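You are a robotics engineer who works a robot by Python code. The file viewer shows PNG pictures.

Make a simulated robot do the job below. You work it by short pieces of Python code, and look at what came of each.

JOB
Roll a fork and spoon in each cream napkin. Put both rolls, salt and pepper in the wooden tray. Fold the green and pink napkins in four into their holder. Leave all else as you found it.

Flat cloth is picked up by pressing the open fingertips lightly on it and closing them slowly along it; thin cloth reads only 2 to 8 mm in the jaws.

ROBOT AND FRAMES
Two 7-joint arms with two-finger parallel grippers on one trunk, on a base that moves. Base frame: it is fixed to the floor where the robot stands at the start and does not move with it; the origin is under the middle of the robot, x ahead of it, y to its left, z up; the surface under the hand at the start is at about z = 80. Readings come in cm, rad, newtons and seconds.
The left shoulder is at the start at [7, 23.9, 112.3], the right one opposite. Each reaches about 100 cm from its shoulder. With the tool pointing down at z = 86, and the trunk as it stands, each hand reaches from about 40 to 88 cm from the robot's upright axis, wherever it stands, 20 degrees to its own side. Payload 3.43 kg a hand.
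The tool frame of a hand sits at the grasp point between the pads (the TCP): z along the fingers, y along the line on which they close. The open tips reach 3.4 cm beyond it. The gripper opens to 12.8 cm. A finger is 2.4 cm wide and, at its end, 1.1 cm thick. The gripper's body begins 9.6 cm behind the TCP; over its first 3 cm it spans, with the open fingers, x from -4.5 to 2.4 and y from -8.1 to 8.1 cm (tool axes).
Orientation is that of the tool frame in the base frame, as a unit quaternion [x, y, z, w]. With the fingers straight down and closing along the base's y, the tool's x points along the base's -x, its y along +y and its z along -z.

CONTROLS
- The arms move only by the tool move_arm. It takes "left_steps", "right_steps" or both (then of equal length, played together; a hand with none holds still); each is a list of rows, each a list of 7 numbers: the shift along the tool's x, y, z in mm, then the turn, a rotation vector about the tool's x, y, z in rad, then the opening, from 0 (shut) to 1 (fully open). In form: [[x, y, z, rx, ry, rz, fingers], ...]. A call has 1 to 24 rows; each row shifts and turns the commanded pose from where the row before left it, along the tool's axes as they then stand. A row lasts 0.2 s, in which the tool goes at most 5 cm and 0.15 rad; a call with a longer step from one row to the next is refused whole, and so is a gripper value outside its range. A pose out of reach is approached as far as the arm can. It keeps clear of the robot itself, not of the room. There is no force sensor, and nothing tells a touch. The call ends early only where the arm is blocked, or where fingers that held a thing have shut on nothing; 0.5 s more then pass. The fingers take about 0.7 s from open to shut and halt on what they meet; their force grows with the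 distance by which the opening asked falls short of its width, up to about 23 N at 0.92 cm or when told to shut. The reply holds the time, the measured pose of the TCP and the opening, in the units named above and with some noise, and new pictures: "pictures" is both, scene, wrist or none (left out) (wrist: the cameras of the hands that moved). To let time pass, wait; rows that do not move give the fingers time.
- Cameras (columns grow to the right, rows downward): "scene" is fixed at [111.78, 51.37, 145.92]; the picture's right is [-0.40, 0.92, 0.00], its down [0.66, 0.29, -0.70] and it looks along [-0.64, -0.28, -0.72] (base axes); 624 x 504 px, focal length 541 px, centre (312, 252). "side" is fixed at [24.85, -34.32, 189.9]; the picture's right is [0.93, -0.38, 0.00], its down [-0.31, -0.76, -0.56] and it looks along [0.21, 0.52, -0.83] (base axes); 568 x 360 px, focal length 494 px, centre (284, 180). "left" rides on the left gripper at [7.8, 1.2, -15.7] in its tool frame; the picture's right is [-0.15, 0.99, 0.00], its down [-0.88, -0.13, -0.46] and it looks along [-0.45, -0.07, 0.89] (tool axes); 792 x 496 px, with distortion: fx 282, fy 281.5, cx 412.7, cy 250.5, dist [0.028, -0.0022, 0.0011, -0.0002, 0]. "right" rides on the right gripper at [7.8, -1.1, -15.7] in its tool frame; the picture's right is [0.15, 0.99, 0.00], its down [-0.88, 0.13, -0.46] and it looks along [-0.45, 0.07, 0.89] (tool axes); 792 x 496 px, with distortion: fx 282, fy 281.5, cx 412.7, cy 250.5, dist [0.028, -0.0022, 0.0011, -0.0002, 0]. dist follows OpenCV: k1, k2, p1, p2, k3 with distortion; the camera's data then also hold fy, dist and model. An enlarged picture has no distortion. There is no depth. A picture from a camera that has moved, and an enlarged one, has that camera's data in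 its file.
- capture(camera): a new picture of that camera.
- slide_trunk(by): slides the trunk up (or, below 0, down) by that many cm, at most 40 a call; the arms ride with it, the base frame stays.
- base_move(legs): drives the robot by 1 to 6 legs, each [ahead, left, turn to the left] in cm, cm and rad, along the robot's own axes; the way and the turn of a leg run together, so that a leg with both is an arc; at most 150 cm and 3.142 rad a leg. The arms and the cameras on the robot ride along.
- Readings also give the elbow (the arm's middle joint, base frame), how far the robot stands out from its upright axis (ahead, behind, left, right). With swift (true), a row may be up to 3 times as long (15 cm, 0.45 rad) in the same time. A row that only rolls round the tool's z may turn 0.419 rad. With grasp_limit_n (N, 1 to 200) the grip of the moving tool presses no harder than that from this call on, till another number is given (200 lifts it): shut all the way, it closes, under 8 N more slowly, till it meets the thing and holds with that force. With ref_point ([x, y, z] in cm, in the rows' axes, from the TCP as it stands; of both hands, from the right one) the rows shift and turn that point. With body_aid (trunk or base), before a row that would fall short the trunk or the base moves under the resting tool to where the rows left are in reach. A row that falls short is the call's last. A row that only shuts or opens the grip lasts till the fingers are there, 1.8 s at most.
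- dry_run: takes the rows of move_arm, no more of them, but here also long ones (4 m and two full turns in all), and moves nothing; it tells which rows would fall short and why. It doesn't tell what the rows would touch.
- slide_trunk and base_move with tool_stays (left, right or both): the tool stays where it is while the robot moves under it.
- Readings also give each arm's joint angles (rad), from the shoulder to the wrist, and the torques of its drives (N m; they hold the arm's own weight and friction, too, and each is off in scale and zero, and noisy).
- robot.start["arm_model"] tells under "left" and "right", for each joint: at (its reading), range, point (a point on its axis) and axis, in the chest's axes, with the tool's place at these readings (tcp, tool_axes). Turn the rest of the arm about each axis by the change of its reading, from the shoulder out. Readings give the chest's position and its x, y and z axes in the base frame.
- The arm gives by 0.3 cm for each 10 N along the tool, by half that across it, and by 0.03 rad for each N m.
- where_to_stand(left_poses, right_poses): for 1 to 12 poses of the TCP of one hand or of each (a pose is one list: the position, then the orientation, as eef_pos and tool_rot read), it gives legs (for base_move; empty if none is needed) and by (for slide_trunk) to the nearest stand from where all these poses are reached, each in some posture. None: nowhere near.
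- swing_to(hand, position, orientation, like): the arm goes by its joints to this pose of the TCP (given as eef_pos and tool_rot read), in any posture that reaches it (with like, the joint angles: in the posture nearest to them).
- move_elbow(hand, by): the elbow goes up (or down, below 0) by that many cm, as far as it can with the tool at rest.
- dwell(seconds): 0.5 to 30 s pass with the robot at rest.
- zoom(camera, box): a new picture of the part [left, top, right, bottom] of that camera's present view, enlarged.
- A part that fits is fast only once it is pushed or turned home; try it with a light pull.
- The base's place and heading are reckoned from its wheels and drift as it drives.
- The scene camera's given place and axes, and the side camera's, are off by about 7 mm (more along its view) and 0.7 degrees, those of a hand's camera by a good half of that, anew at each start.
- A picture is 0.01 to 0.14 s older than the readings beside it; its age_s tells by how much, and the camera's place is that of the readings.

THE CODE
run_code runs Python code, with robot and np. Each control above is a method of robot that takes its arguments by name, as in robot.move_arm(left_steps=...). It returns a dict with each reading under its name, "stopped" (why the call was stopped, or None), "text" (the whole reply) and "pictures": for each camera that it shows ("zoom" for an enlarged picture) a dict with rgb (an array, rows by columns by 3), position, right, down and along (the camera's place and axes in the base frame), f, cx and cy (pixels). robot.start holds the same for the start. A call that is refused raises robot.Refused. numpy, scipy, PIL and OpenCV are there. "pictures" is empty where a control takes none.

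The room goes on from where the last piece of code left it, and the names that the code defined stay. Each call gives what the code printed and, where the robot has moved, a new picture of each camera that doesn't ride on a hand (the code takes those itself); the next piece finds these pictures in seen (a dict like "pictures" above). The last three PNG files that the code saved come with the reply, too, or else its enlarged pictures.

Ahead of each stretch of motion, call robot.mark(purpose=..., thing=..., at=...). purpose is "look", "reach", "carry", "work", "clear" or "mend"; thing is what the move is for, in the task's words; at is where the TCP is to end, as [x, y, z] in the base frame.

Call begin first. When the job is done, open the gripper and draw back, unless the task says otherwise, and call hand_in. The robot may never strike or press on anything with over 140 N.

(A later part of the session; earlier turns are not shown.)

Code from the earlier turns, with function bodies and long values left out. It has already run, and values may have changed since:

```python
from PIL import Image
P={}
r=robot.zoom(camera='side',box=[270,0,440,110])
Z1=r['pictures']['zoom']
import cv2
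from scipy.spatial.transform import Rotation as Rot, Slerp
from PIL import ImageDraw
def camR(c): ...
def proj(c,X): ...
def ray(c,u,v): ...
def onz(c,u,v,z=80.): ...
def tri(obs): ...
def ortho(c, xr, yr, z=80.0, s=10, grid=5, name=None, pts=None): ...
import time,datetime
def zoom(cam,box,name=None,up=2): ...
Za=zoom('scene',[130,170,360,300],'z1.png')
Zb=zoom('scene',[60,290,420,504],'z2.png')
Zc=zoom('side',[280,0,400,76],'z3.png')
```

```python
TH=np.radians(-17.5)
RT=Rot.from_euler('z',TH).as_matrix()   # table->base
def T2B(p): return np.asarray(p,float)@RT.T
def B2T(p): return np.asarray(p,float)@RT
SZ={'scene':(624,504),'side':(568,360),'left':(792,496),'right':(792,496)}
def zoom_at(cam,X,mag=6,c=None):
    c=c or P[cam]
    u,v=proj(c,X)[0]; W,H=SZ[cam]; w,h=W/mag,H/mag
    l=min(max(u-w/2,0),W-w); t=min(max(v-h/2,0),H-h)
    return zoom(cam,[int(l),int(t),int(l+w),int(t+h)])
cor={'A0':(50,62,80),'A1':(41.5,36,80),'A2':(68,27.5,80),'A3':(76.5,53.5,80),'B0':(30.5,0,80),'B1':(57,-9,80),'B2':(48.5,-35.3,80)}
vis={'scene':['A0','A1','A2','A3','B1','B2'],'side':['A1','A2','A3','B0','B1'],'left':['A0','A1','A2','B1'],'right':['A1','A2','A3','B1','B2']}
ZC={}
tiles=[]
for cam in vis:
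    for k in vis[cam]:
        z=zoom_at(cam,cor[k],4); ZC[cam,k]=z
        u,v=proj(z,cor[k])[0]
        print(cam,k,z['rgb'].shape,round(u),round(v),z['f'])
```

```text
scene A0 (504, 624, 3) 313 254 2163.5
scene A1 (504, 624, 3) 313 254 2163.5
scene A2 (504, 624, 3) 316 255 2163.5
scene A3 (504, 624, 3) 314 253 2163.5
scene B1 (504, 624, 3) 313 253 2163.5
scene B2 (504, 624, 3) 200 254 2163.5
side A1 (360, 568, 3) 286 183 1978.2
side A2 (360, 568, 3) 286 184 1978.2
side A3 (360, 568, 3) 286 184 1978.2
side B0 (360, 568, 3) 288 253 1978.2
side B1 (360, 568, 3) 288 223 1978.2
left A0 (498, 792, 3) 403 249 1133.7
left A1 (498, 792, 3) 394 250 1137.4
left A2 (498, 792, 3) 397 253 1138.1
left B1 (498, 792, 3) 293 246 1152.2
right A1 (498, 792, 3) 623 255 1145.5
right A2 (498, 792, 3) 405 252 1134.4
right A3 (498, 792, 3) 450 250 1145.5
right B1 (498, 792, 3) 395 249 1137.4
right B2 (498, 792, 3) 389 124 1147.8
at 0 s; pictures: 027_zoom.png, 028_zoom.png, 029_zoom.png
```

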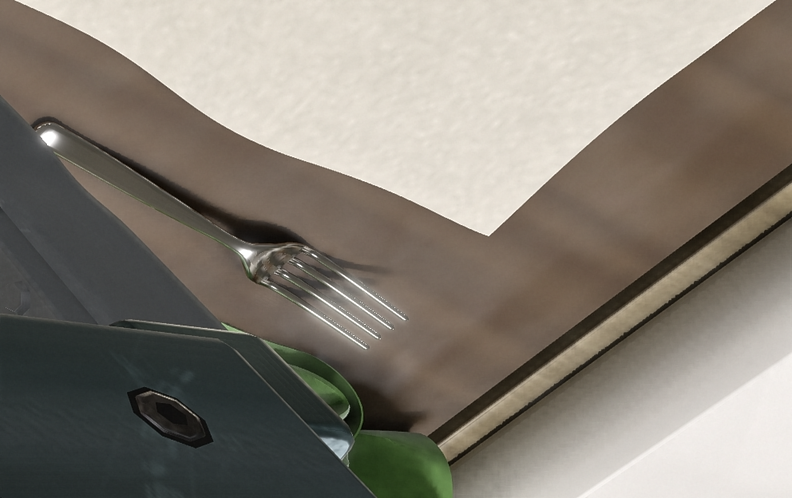

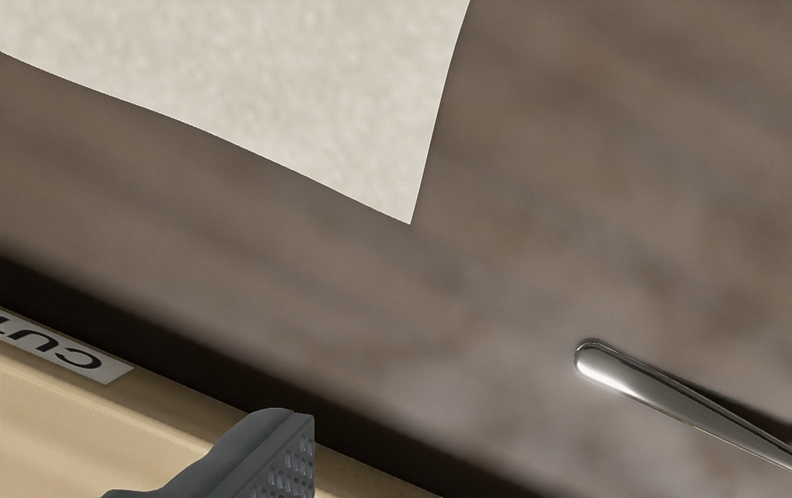

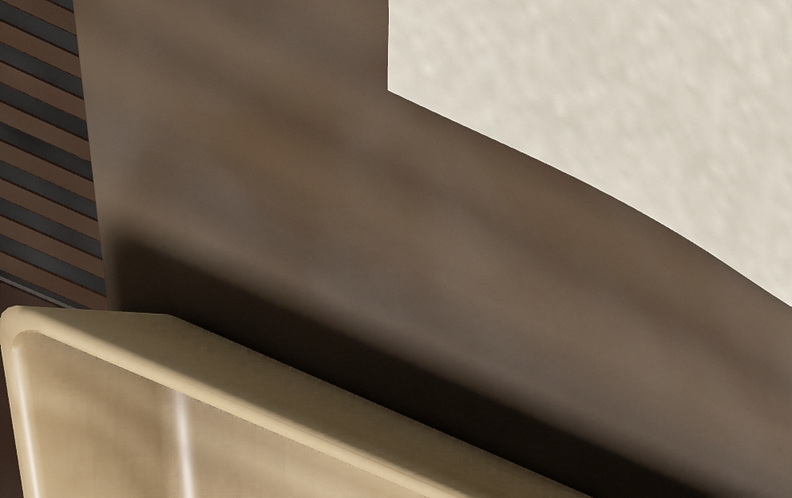

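```python
from scipy import ndimage as ndi
from scipy.optimize import least_squares
cen={'A':np.array([59,44.7,80]),'B':np.array([39.5,-17.8,80])}
def cream_mask(rgb):
    f=cv2.GaussianBlur(rgb,(0,0),0.7).astype(float)
    g=f.mean(2); sat=(f.max(2)-f.min(2))/(f.max(2)+1)
    return (g>140)&(sat<0.2)
OBS=[]; tiles=[]
for (cam,k),z in ZC.items():
    m=cream_mask(z['rgb']); lab,n=ndi.label(m)
    X=np.array(cor[k],float); d=X-cen[k[0]]; d/=np.linalg.norm(d)
    u,v=proj(z,X-3.5*d)[0].astype(int)
    l=lab[np.clip(v,0,lab.shape[0]-1),np.clip(u,0,lab.shape[1]-1)]
    vv,uu=np.nonzero(lab==l)
    D=np.stack([(uu+.5-z['cx'])/z['f'],(vv+.5-z['cy'])/z['f'],np.ones(len(uu))],1)@camR(z)
    W=z['position']+D*((80-z['position'][2])/D[:,2:3])
    sc=(W-X)@d-100*(np.linalg.norm(W-X,axis=1)>3)
    i=np.argmax(sc); OBS.append((cam,k,z,uu[i]+.5,vv[i]+.5)); print(cam,k,W[i].round(2))
    I=Image.fromarray(z['rgb']); ImageDraw.Draw(I).ellipse([uu[i]-3,vv[i]-3,uu[i]+3,vv[i]+3],outline='red')
    tiles.append(np.array(I.crop((uu[i]-60,vv[i]-60,uu[i]+60,vv[i]+60))))
while len(tiles)%5: tiles.append(tiles[0]*0)
Image.fromarray(np.vstack([np.hstack(tiles[i:i+5]) for i in range(0,len(tiles),5)])).resize((1200,960)).save('t.png')
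zt1=zoom('scene',[80,90,200,170],'z1.png'); zt2=zoom('scene',[415,110,555,200],'z2.png')
```

```text
scene A0 [50.18 62.08 80.  ]
scene A1 [41.57 35.79 80.  ]
scene A2 [68.02 26.78 80.  ]
scene A3 [76.51 53.1  80.  ]
scene B1 [56.93 -9.04 80.  ]
scene B2 [ 48.53 -35.32  80.  ]
side A1 [41.34 36.64 80.  ]
side A2 [68.14 27.64 80.  ]
side A3 [76.69 54.35 80.  ]
side B0 [28.9   2.53 80.  ]
side B1 [57.37 -8.65 80.  ]
left A0 [48.64 61.39 80.  ]
left A1 [40.27 35.83 80.  ]
left A2 [67.63 26.63 80.  ]
left B1 [ 56.6  -10.54  80.  ]
right A1 [40.01 37.09 80.  ]
right A2 [66.98 27.72 80.  ]
right A3 [75.49 54.68 80.  ]
right B1 [56.14 -8.53 80.  ]
right B2 [ 47.73 -35.06  80.  ]
at 0 s; pictures: t.png, z1.png, z2.png
```

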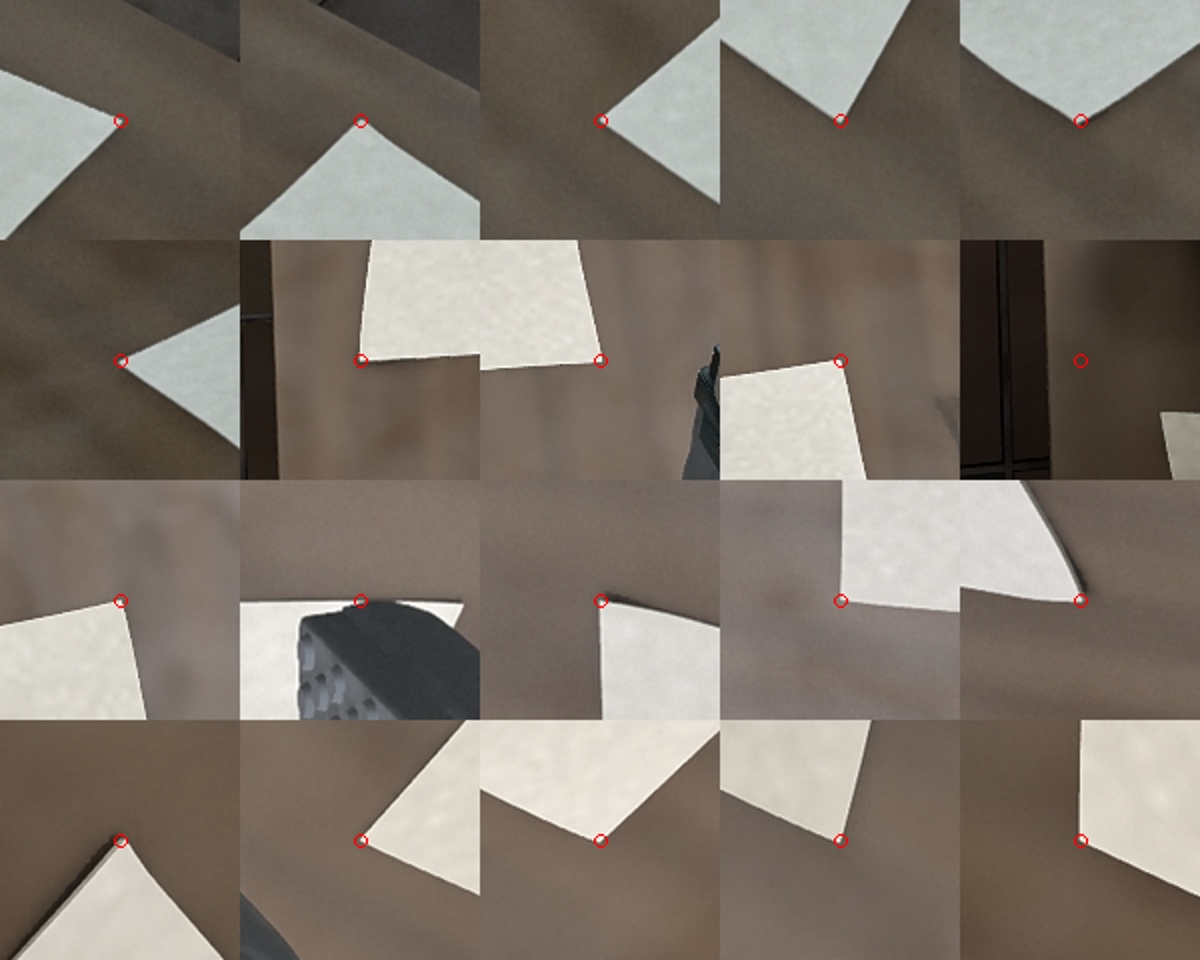

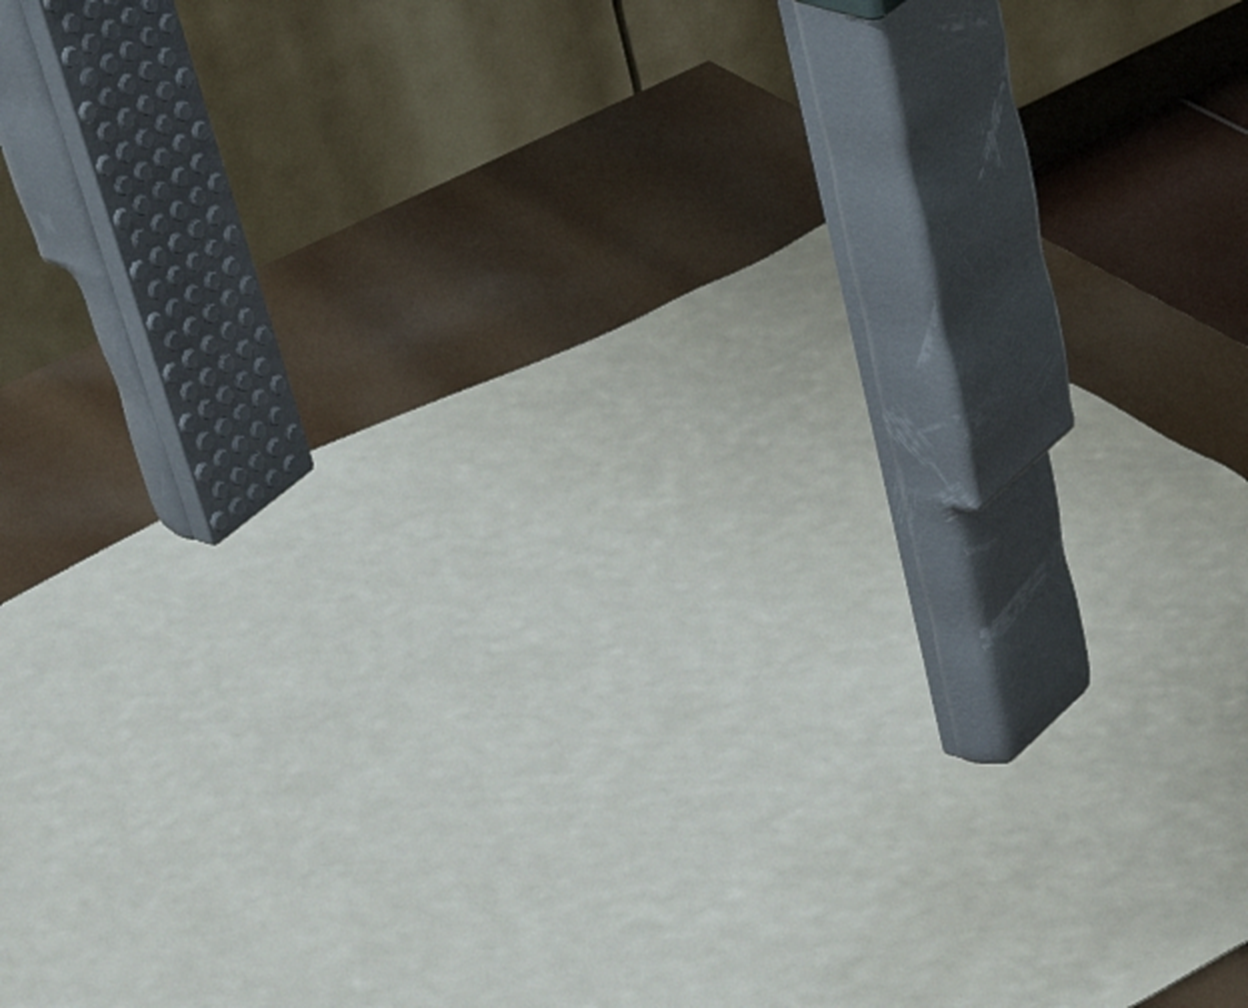

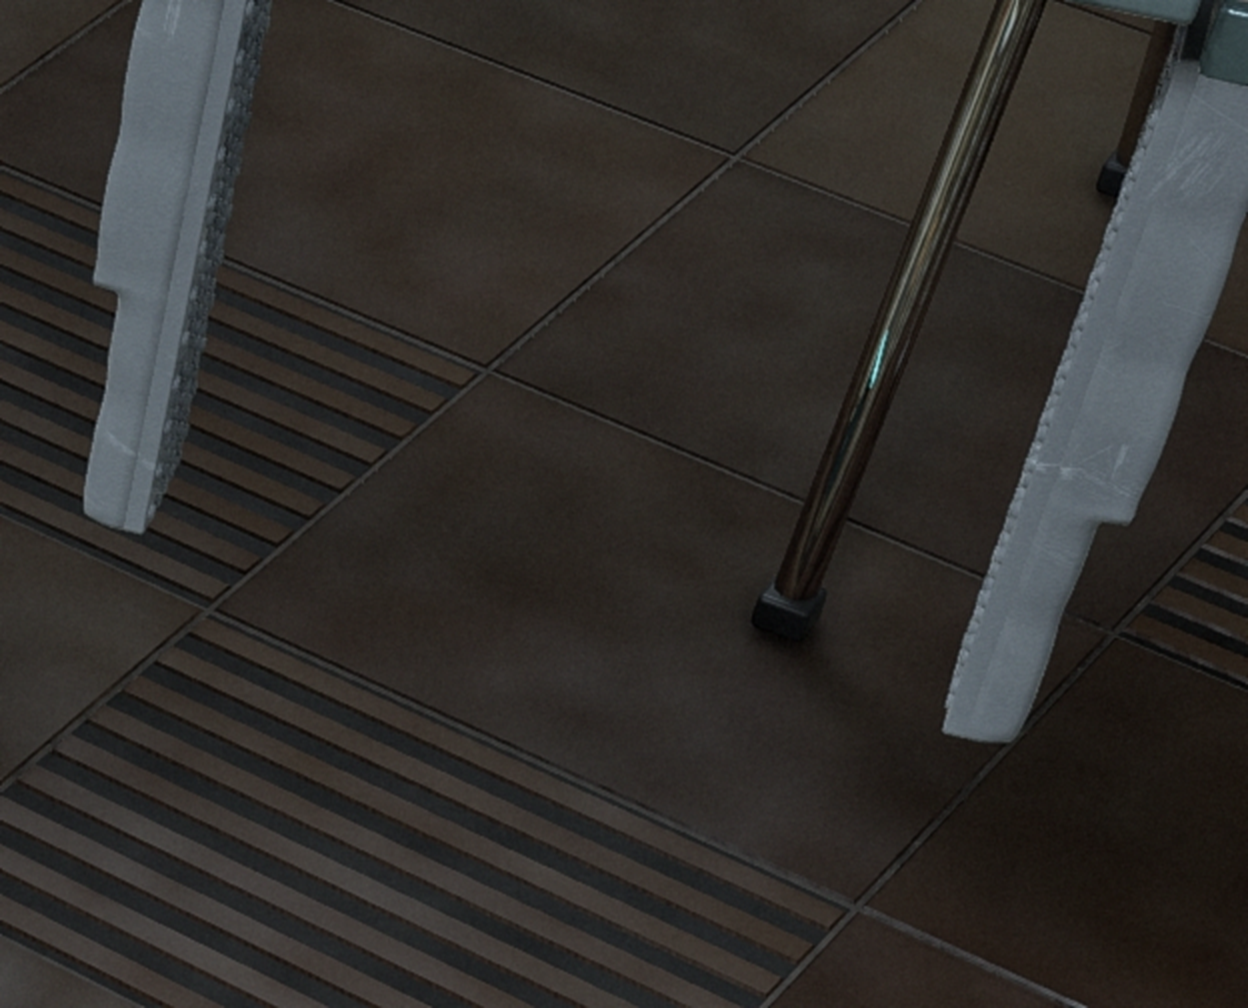

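```python
zl=zoom('left',[280,170,540,280],'z1.png'); zr=zoom('right',[280,170,540,280],'z2.png')
zs=zoom('side',[190,60,280,140],'z3.png')
S0=robot.start
def tipsB(r,h):
    R=Rot.from_quat(r[h+'_tool_rot']).as_matrix(); p=np.array(r[h+'_eef_pos']); w=r[h+'_gripper_width']/2
    return {(sx,sy):p+R@np.array([sx*1.2,sy*w,3.4]) for sx in(-1,1) for sy in(-1,1)}
for z,h in ((zl,'left'),(zr,'right'),(zt1,'right'),(zt2,'left'),(zs,'left')):
    print(h,{k:(proj(z,X)[0]*2).round() for k,X in tipsB(S0,h).items()})
```

```text
left {(-1, -1): array([319., 681.]), (-1, 1): array([1355.,  541.]), (1, -1): array([264., 504.]), (1, 1): array([1354.,  349.])}
right {(-1, -1): array([263., 536.]), (-1, 1): array([1299.,  675.]), (1, -1): array([265., 343.]), (1, 1): array([1355.,  497.])}
right {(-1, -1): array([227., 519.]), (-1, 1): array([961., 723.]), (1, -1): array([331., 437.]), (1, 1): array([1055.,  633.])}
left {(-1, -1): array([206., 500.]), (-1, 1): array([1016.,  693.]), (1, -1): array([241., 422.]), (1, 1): array([1037.,  607.])}
left {(-1, -1): array([618., 562.]), (-1, 1): array([465., 243.]), (1, -1): array([533., 588.]), (1, 1): array([384., 267.])}
at 0 s; pictures: z1.png, z2.png, z3.png
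```

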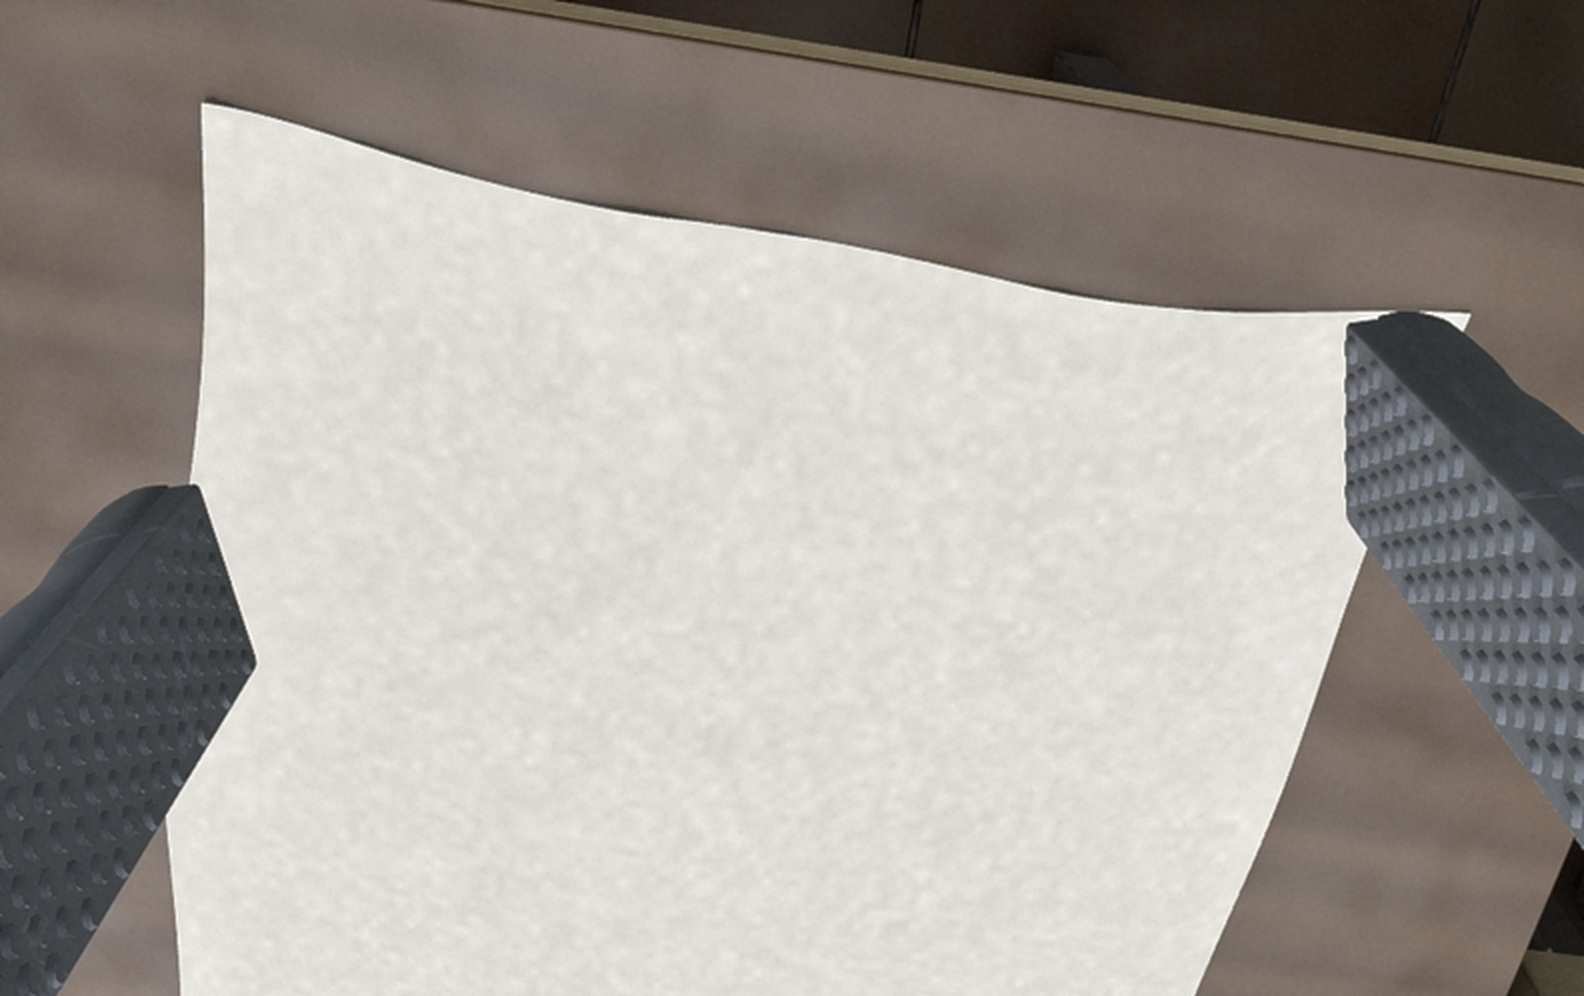

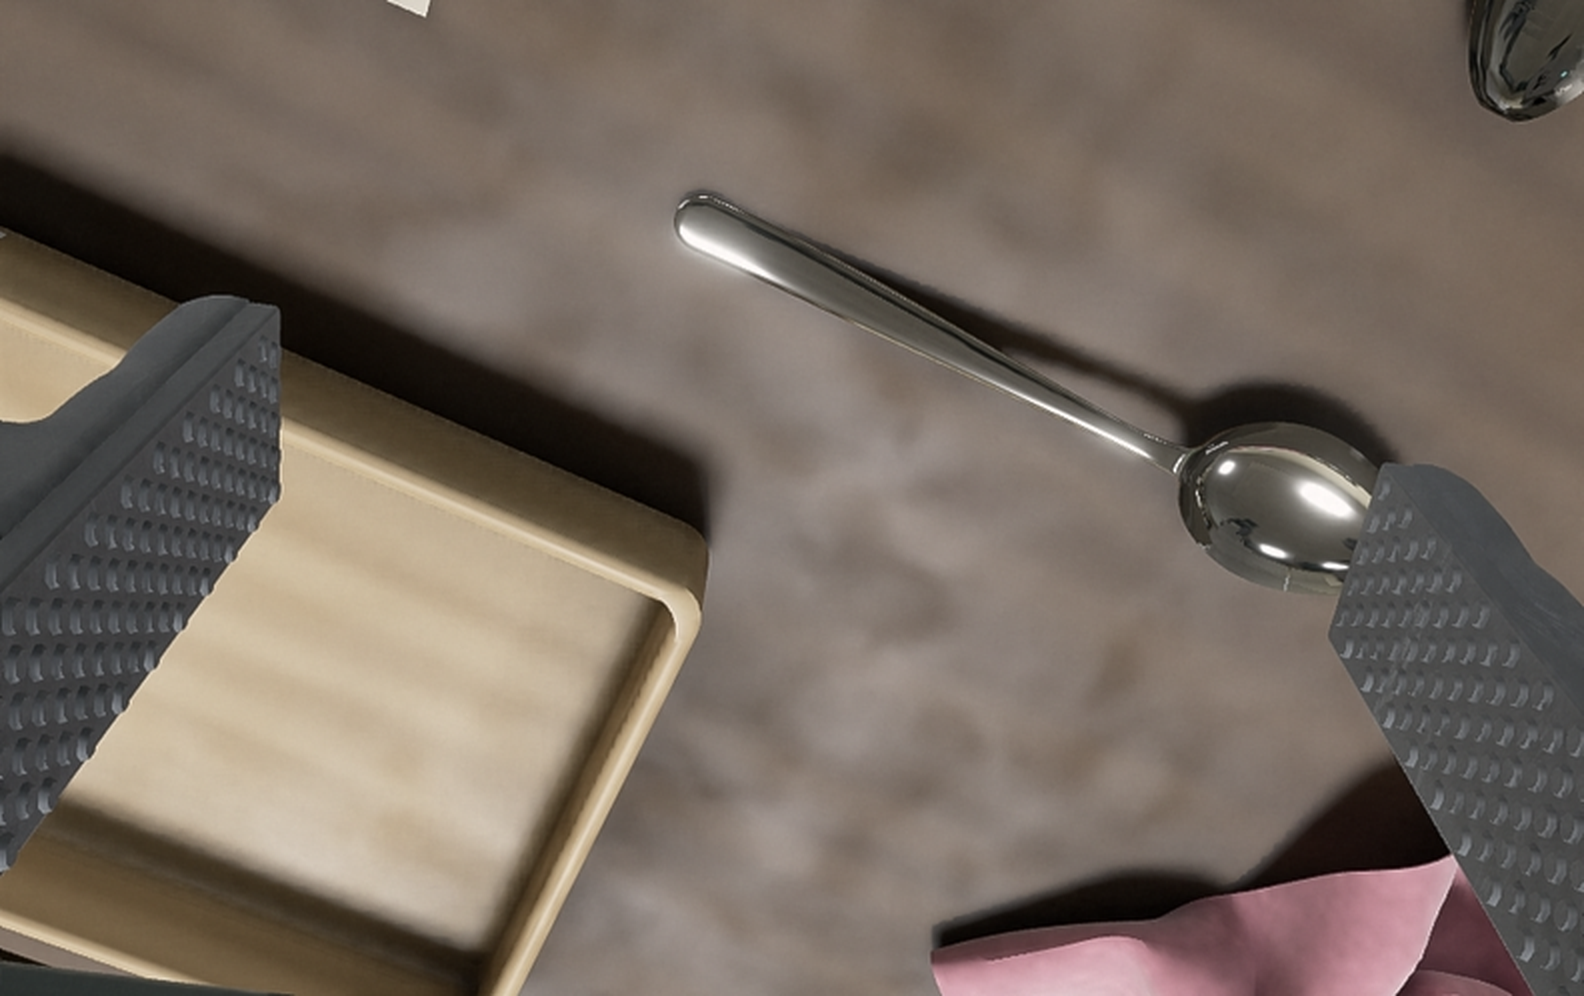

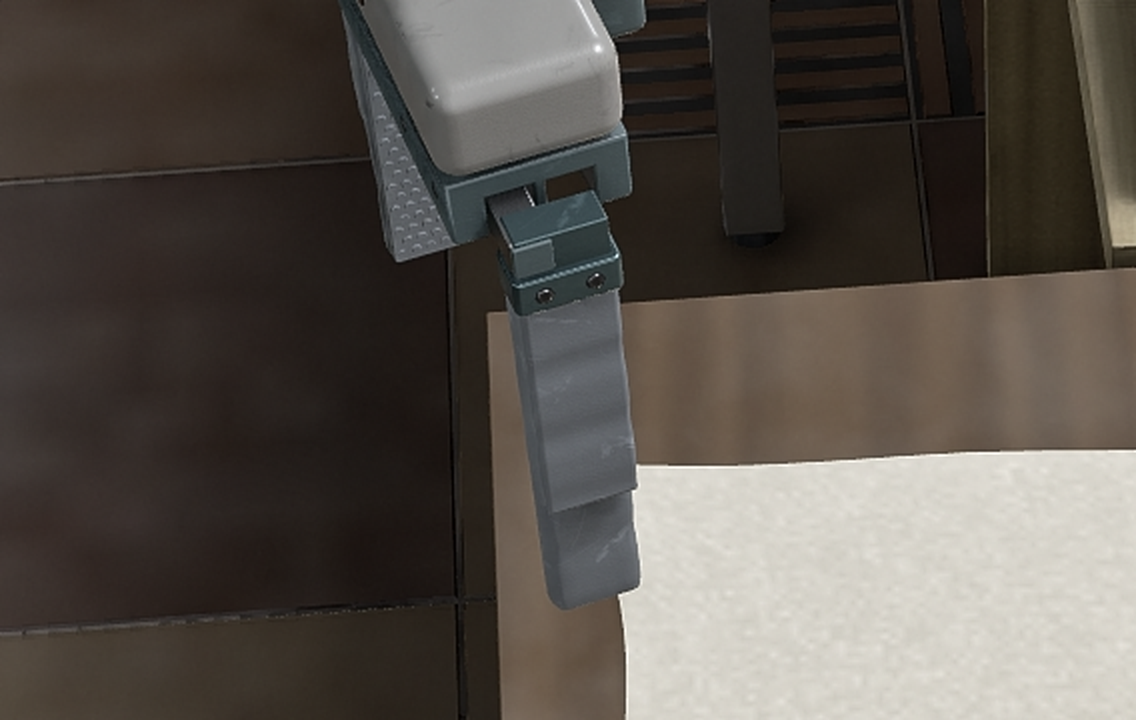

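```python
OB=[o for o in OBS if (o[0],o[1]) not in (('side','B0'),('left','A0'))]
OB.append(('left','A0',zl,1470/2,314/2))
KN=[]
for cam,z,h,d in (('left',zl,'left',{(-1,-1):(257,664),(1,-1):(198,485),(1,1):(1347,324),(-1,1):(1346,519)}),
                  ('right',zr,'right',{(-1,-1):(281,500),(1,-1):(279,305),(1,1):(1383,463),(-1,1):(1328,637)}),
                  ('scene',zt1,'right',{(-1,-1):(215,545),(1,-1):(314,467),(-1,1):(944,752)}),
                  ('scene',zt2,'left',{(-1,-1):(144,533),(-1,1):(944,731)}),
                  ('side',zs,'left',{(1,1):(398,262)})):
    tp=tipsB(S0,h)
    for k,(u,v) in d.items(): KN.append((cam,z,tp[k],u/2,v/2))
cams=['scene','side','left','right']
# correction in the native camera's own axes: p[:3] shift (cm), p[3:] rotation
def corr(c,p,base=None):
    Rb=camR(base if base is not None else c)   # rows: cam axes
    dR=Rot.from_rotvec(Rb.T@p[3:]).as_matrix()
    o=dict(c); o['position']=np.asarray(c['position'])+Rb.T@p[:3]
    for k in('right','down','along'): o[k]=dR@np.asarray(c[k])
    return o
print(np.abs(camR(zl)-camR(P['left'])).max())
names=sorted({o[1] for o in OB})
def res(x):
    r=[]; C={c:x[6*i:6*i+6] for i,c in enumerate(cams)}; zt=x[24]; pts={n:np.r_[x[25+2*i:27+2*i],zt] for i,n in enumerate(names)}
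    for cam,k,z,u,v in OB:
        c=corr(z,C[cam]); X=pts[k]; dist=np.linalg.norm(X-c['position'])
        r+=list((proj(c,X)[0]-[u,v])/z['f']*dist/0.06)
    for cam,z,X,u,v in KN:
        c=corr(z,C[cam]); dist=np.linalg.norm(X-c['position'])
        r+=list((proj(c,X)[0]-[u,v])/z['f']*dist/(0.04 if cam in('left','right') else 0.1))
    for c in cams:
        s=1 if c in('scene','side') else .55
        r+=list(C[c]/(s*np.array([.5,.5,1.2,.009,.009,.009])))
    r.append((zt-80.1)/0.7)
    return np.array(r)
x0=np.r_[np.zeros(24),80,np.concatenate([cor[n][:2] for n in names])]
so=least_squares(res,x0); x=so.x
CAL={c:x[6*i:6*i+6] for i,c in enumerate(cams)}
for c in cams: print(c,CAL[c][:3].round(2),np.degrees(CAL[c][3:]).round(2))
print('z',x[24],'sd',np.sqrt(np.linalg.inv(so.jac.T@so.jac)[24,24]))
for i,n in enumerate(names): print(n,x[25+2*i:27+2*i].round(2),B2T(np.r_[x[25+2*i:27+2*i],0])[:2].round(2))
print(so.fun.round(1))
```

```text
0.0
scene [ 0.58 -0.47 -1.25] [-0.14  0.1  -0.24]
side [-0.26  0.19 -0.24] [-0.02 -0.06  0.16]
left [0.4  0.1  0.98] [-0.16  0.05  0.09]
right [-0.14  0.27  0.21] [-0.39 -0.33 -0.  ]
z 80.06490384586162 sd 0.06717847793533335
A0 [49.39 63.21] [28.1  75.13]
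A1 [40.85 36.51] [27.98 47.11]
A2 [67.66 27.4 ] [56.28 46.48]
A3 [76.19 54.14] [56.39 74.54]
B1 [56.75 -8.81] [56.77  8.67]
B2 [ 48.3 -35.3] [ 56.68 -19.14]
[-0.3 -0.   0.3  0.5  0.5 -0.6  0.2 -0.2 -0.5  1.1  0.2 -0.3  0.1  0.2
  0.9  0.2 -0.3 -0.2 -0.5 -0.1  0.  -0.2 -0.8  0.5  0.1 -0.3 -0.2 -0.1
  1.   0.2 -0.3  0.1 -0.3 -0.2 -0.1  0.2  0.3 -0.   1.2  1.9  0.2 -0.4
 -0.9 -1.8 -0.1  0.6 -0.3 -0.   0.6 -0.4  0.2 -0.9 -0.6  1.2 -0.2 -0.1
  0.5 -0.6 -1.1 -0.1  0.8  0.3 -0.4 -0.3 -0.3 -0.   1.2 -0.9 -1.  -0.3
  0.2 -0.5 -0.5  0.4 -0.2 -0.  -0.1  0.3  1.5  0.4  1.5 -0.6  0.2  0.3
 -0.5  1.   0.3 -1.4 -1.2 -0.  -0.1]
at 0 s; pictures: none, as the robot has not moved
```

```python
DR=np.zeros(3)   # drift: table-frame true = Rz(DR[2]) * table-frame reckoned + DR[:2]
def Rz(a): return Rot.from_euler('z',a).as_matrix()
def K2W(p): return np.asarray(p,float)@RT@Rz(DR[2]).T+np.r_[DR[:2],0]
def W2K(p): return (np.asarray(p,float)-np.r_[DR[:2],0])@Rz(DR[2])@RT.T
def RK2W(): return Rz(DR[2])@RT.T
def toW(cam,c):
    c=corr(c,CAL[cam]); o=dict(c)
    if cam in('scene','side'): M=RT.T; o['position']=B2T(c['position'])
    else: M=RK2W(); o['position']=K2W(c['position'])
    for k in('right','down','along'): o[k]=M@c[k]
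    o['cam']=cam
    return o
def shot(cam): return toW(cam,robot.capture(camera=cam)['pictures'][cam])
def zshot(cam,box): return toW(cam,zoom(cam,box))
def zfit(cam,pts,c=None,pad=4):
    c=c or shot(cam); uv=proj(c,pts); W,H=SZ[cam]
    l,t=np.maximum(uv.min(0)-pad,0); r,b=np.minimum(uv.max(0)+pad,[W,H])
    return zshot(cam,[int(l),int(t),int(np.ceil(r)),int(np.ceil(b))])
def boxpts(ur,vr,zr=(80,83)): return np.array([(a,b,c) for a in ur for b in vr for c in zr],float)
def show(c,name,up=2,pts=None):
    I=Image.fromarray(c['rgb']); I=I.resize((int(I.width*up),int(I.height*up)),Image.LANCZOS)
    if pts is not None:
        d=ImageDraw.Draw(I)
        for u,v in proj(c,pts)*up: d.ellipse([u-4,v-4,u+4,v+4],outline='red')
    I.save(name)
W0={c:toW(c,P[c]) for c in cams}
print('chair foot',onz(W0['scene'],503,167,0).round(), onz(W0['scene'],571,97,0).round(),'seat',onz(W0['scene'],562,80,45).round(),onz(W0['scene'],624,97,45).round())
print('bar',onz(W0['side'],256,84,2).round(),onz(W0['side'],250,0,2).round())
print('base',[onz(W0['left'],u/2,v/2,22).round() for u,v in((205,75),(395,205),(575,190),(645,50))])
print('cabinet',onz(W0['scene'],216,80,5).round(),onz(W0['scene'],175,93,5).round())
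print('cams',W0['scene']['position'],W0['side']['position'])
ortho(W0['side'],(-70,60),(-30,170),z=0,s=6,grid=10,name='o1.png')
ortho(W0['scene'],(-150,40),(-120,130),z=0,s=5,grid=10,name='o2.png')
ortho(W0['side'],(20,100),(-30,120),z=80,s=10,name='o3.png')
```

```text
chair foot [-114.   19.    0.] [-193.   17.   -0.] seat [-116.   30.   45.] [-119.   52.   45.]
bar [ 35. 165.   2.] [ 35. 238.   2.]
base [array([ 18., -25.,  22.]), array([30., -4., 22.]), array([23., 22., 22.]), array([ 5., 32., 22.])]
cabinet [ -75. -129.    5.] [ -53. -135.    5.]
cams [ 91.187252    83.39337403 147.14057429] [ 33.7347116  -25.5288532  189.99463469]
at 0 s; pictures: o1.png, o2.png, o3.png
```

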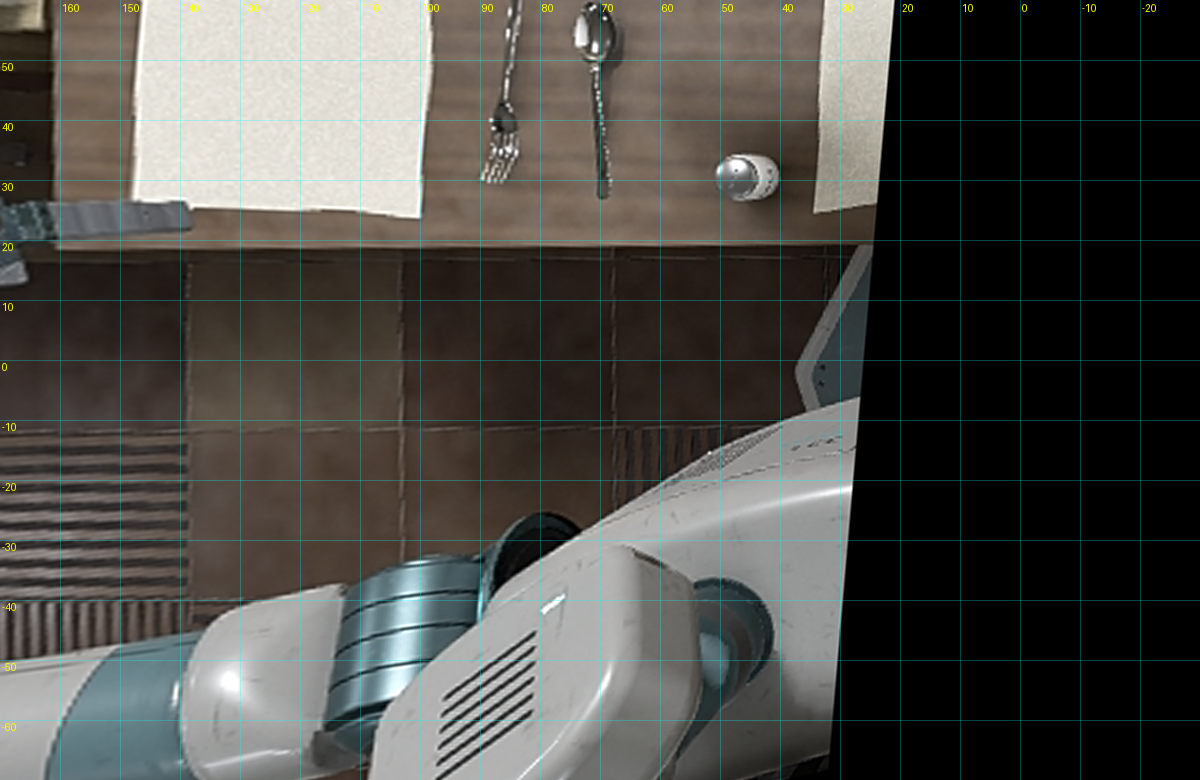

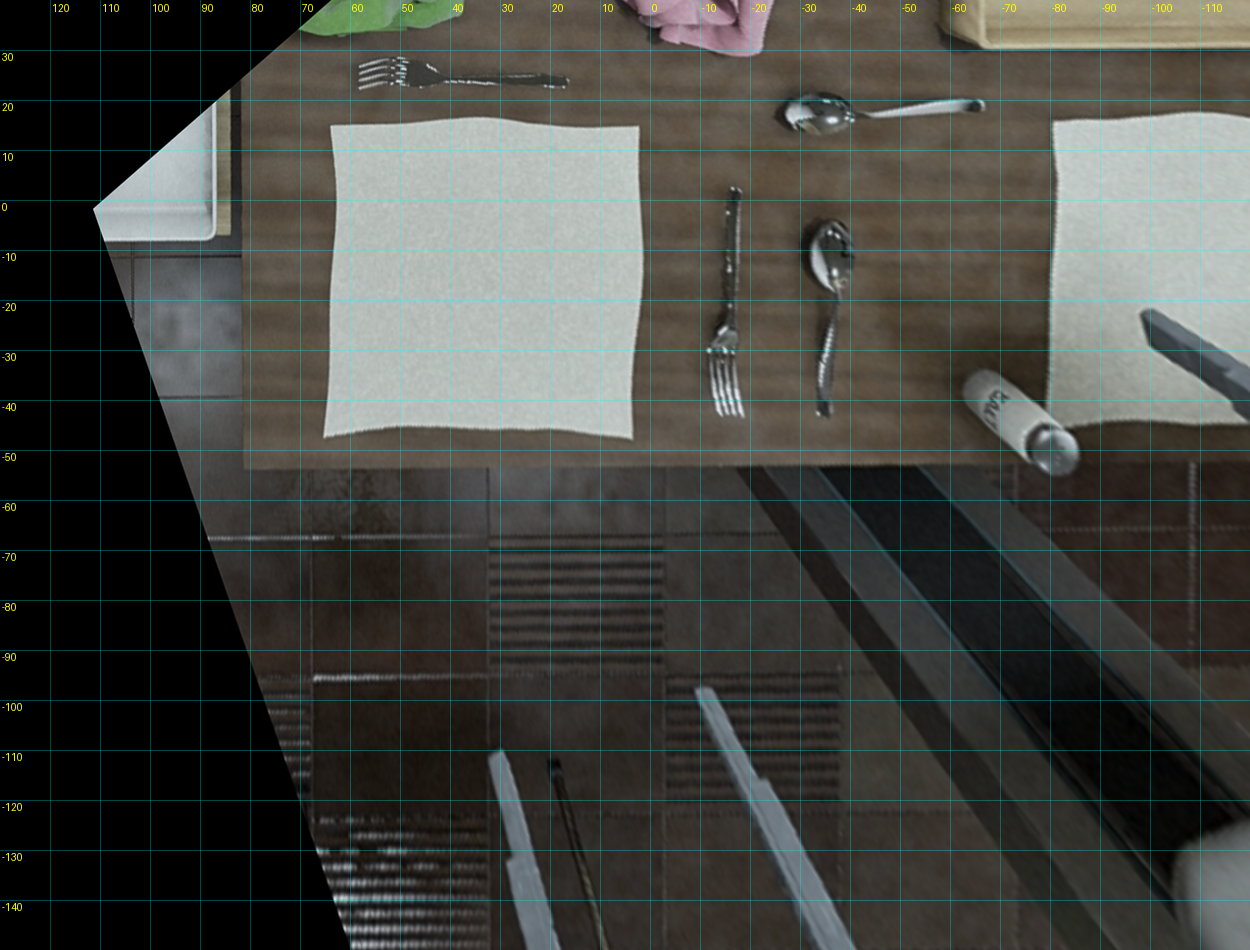

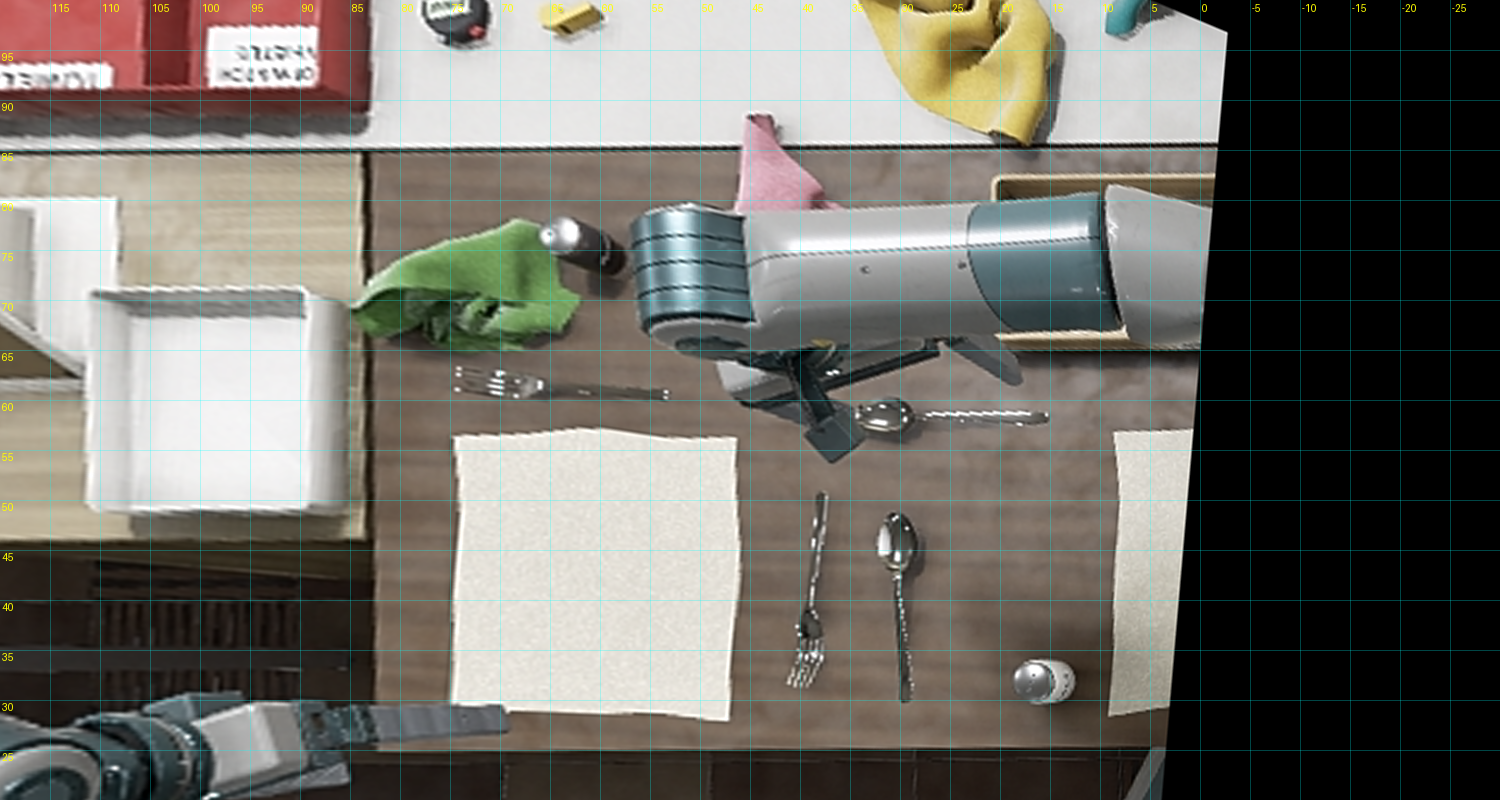

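```python
def montage(ims,name,cols=None):
    cols=cols or len(ims); w=max(i.width for i in ims); h=max(i.height for i in ims); rows=-(-len(ims)//cols)
    M=Image.new('RGB',(w*cols,h*rows))
    for k,i in enumerate(ims): M.paste(i,((k%cols)*w,(k//cols)*h))
    M.save(name)
ims=[]; ZZ={}
for cam in cams:
    z=zfit(cam,boxpts((28,53),(26,43)),W0[cam]); ZZ[cam]=z
    ims.append(ortho(z,(28,53),(26,43),z=80,s=26,grid=2))
montage(ims,'m1.png')
ims=[]
for cam in ['scene','side','right']:
    z=zfit(cam,boxpts((56,66),(51,77)),W0[cam])
    ims.append(ortho(z,(56,66),(51,77),z=80,s=30,grid=2))
    z=zfit(cam,boxpts((54,64),(12,38)),W0[cam])
    ims.append(ortho(z,(54,64),(12,38),z=80,s=30,grid=2))
montage(ims,'m2.png',2)
for c in cams: print(c,W0[c]['position'].round(1))
```

```text
scene [ 91.2  83.4 147.1]
side [ 33.7 -25.5 190. ]
left [ 19.7  58.6 117.9]
right [ 48.9  14.  118.6]
at 0 s; pictures: m1.png, m2.png
```

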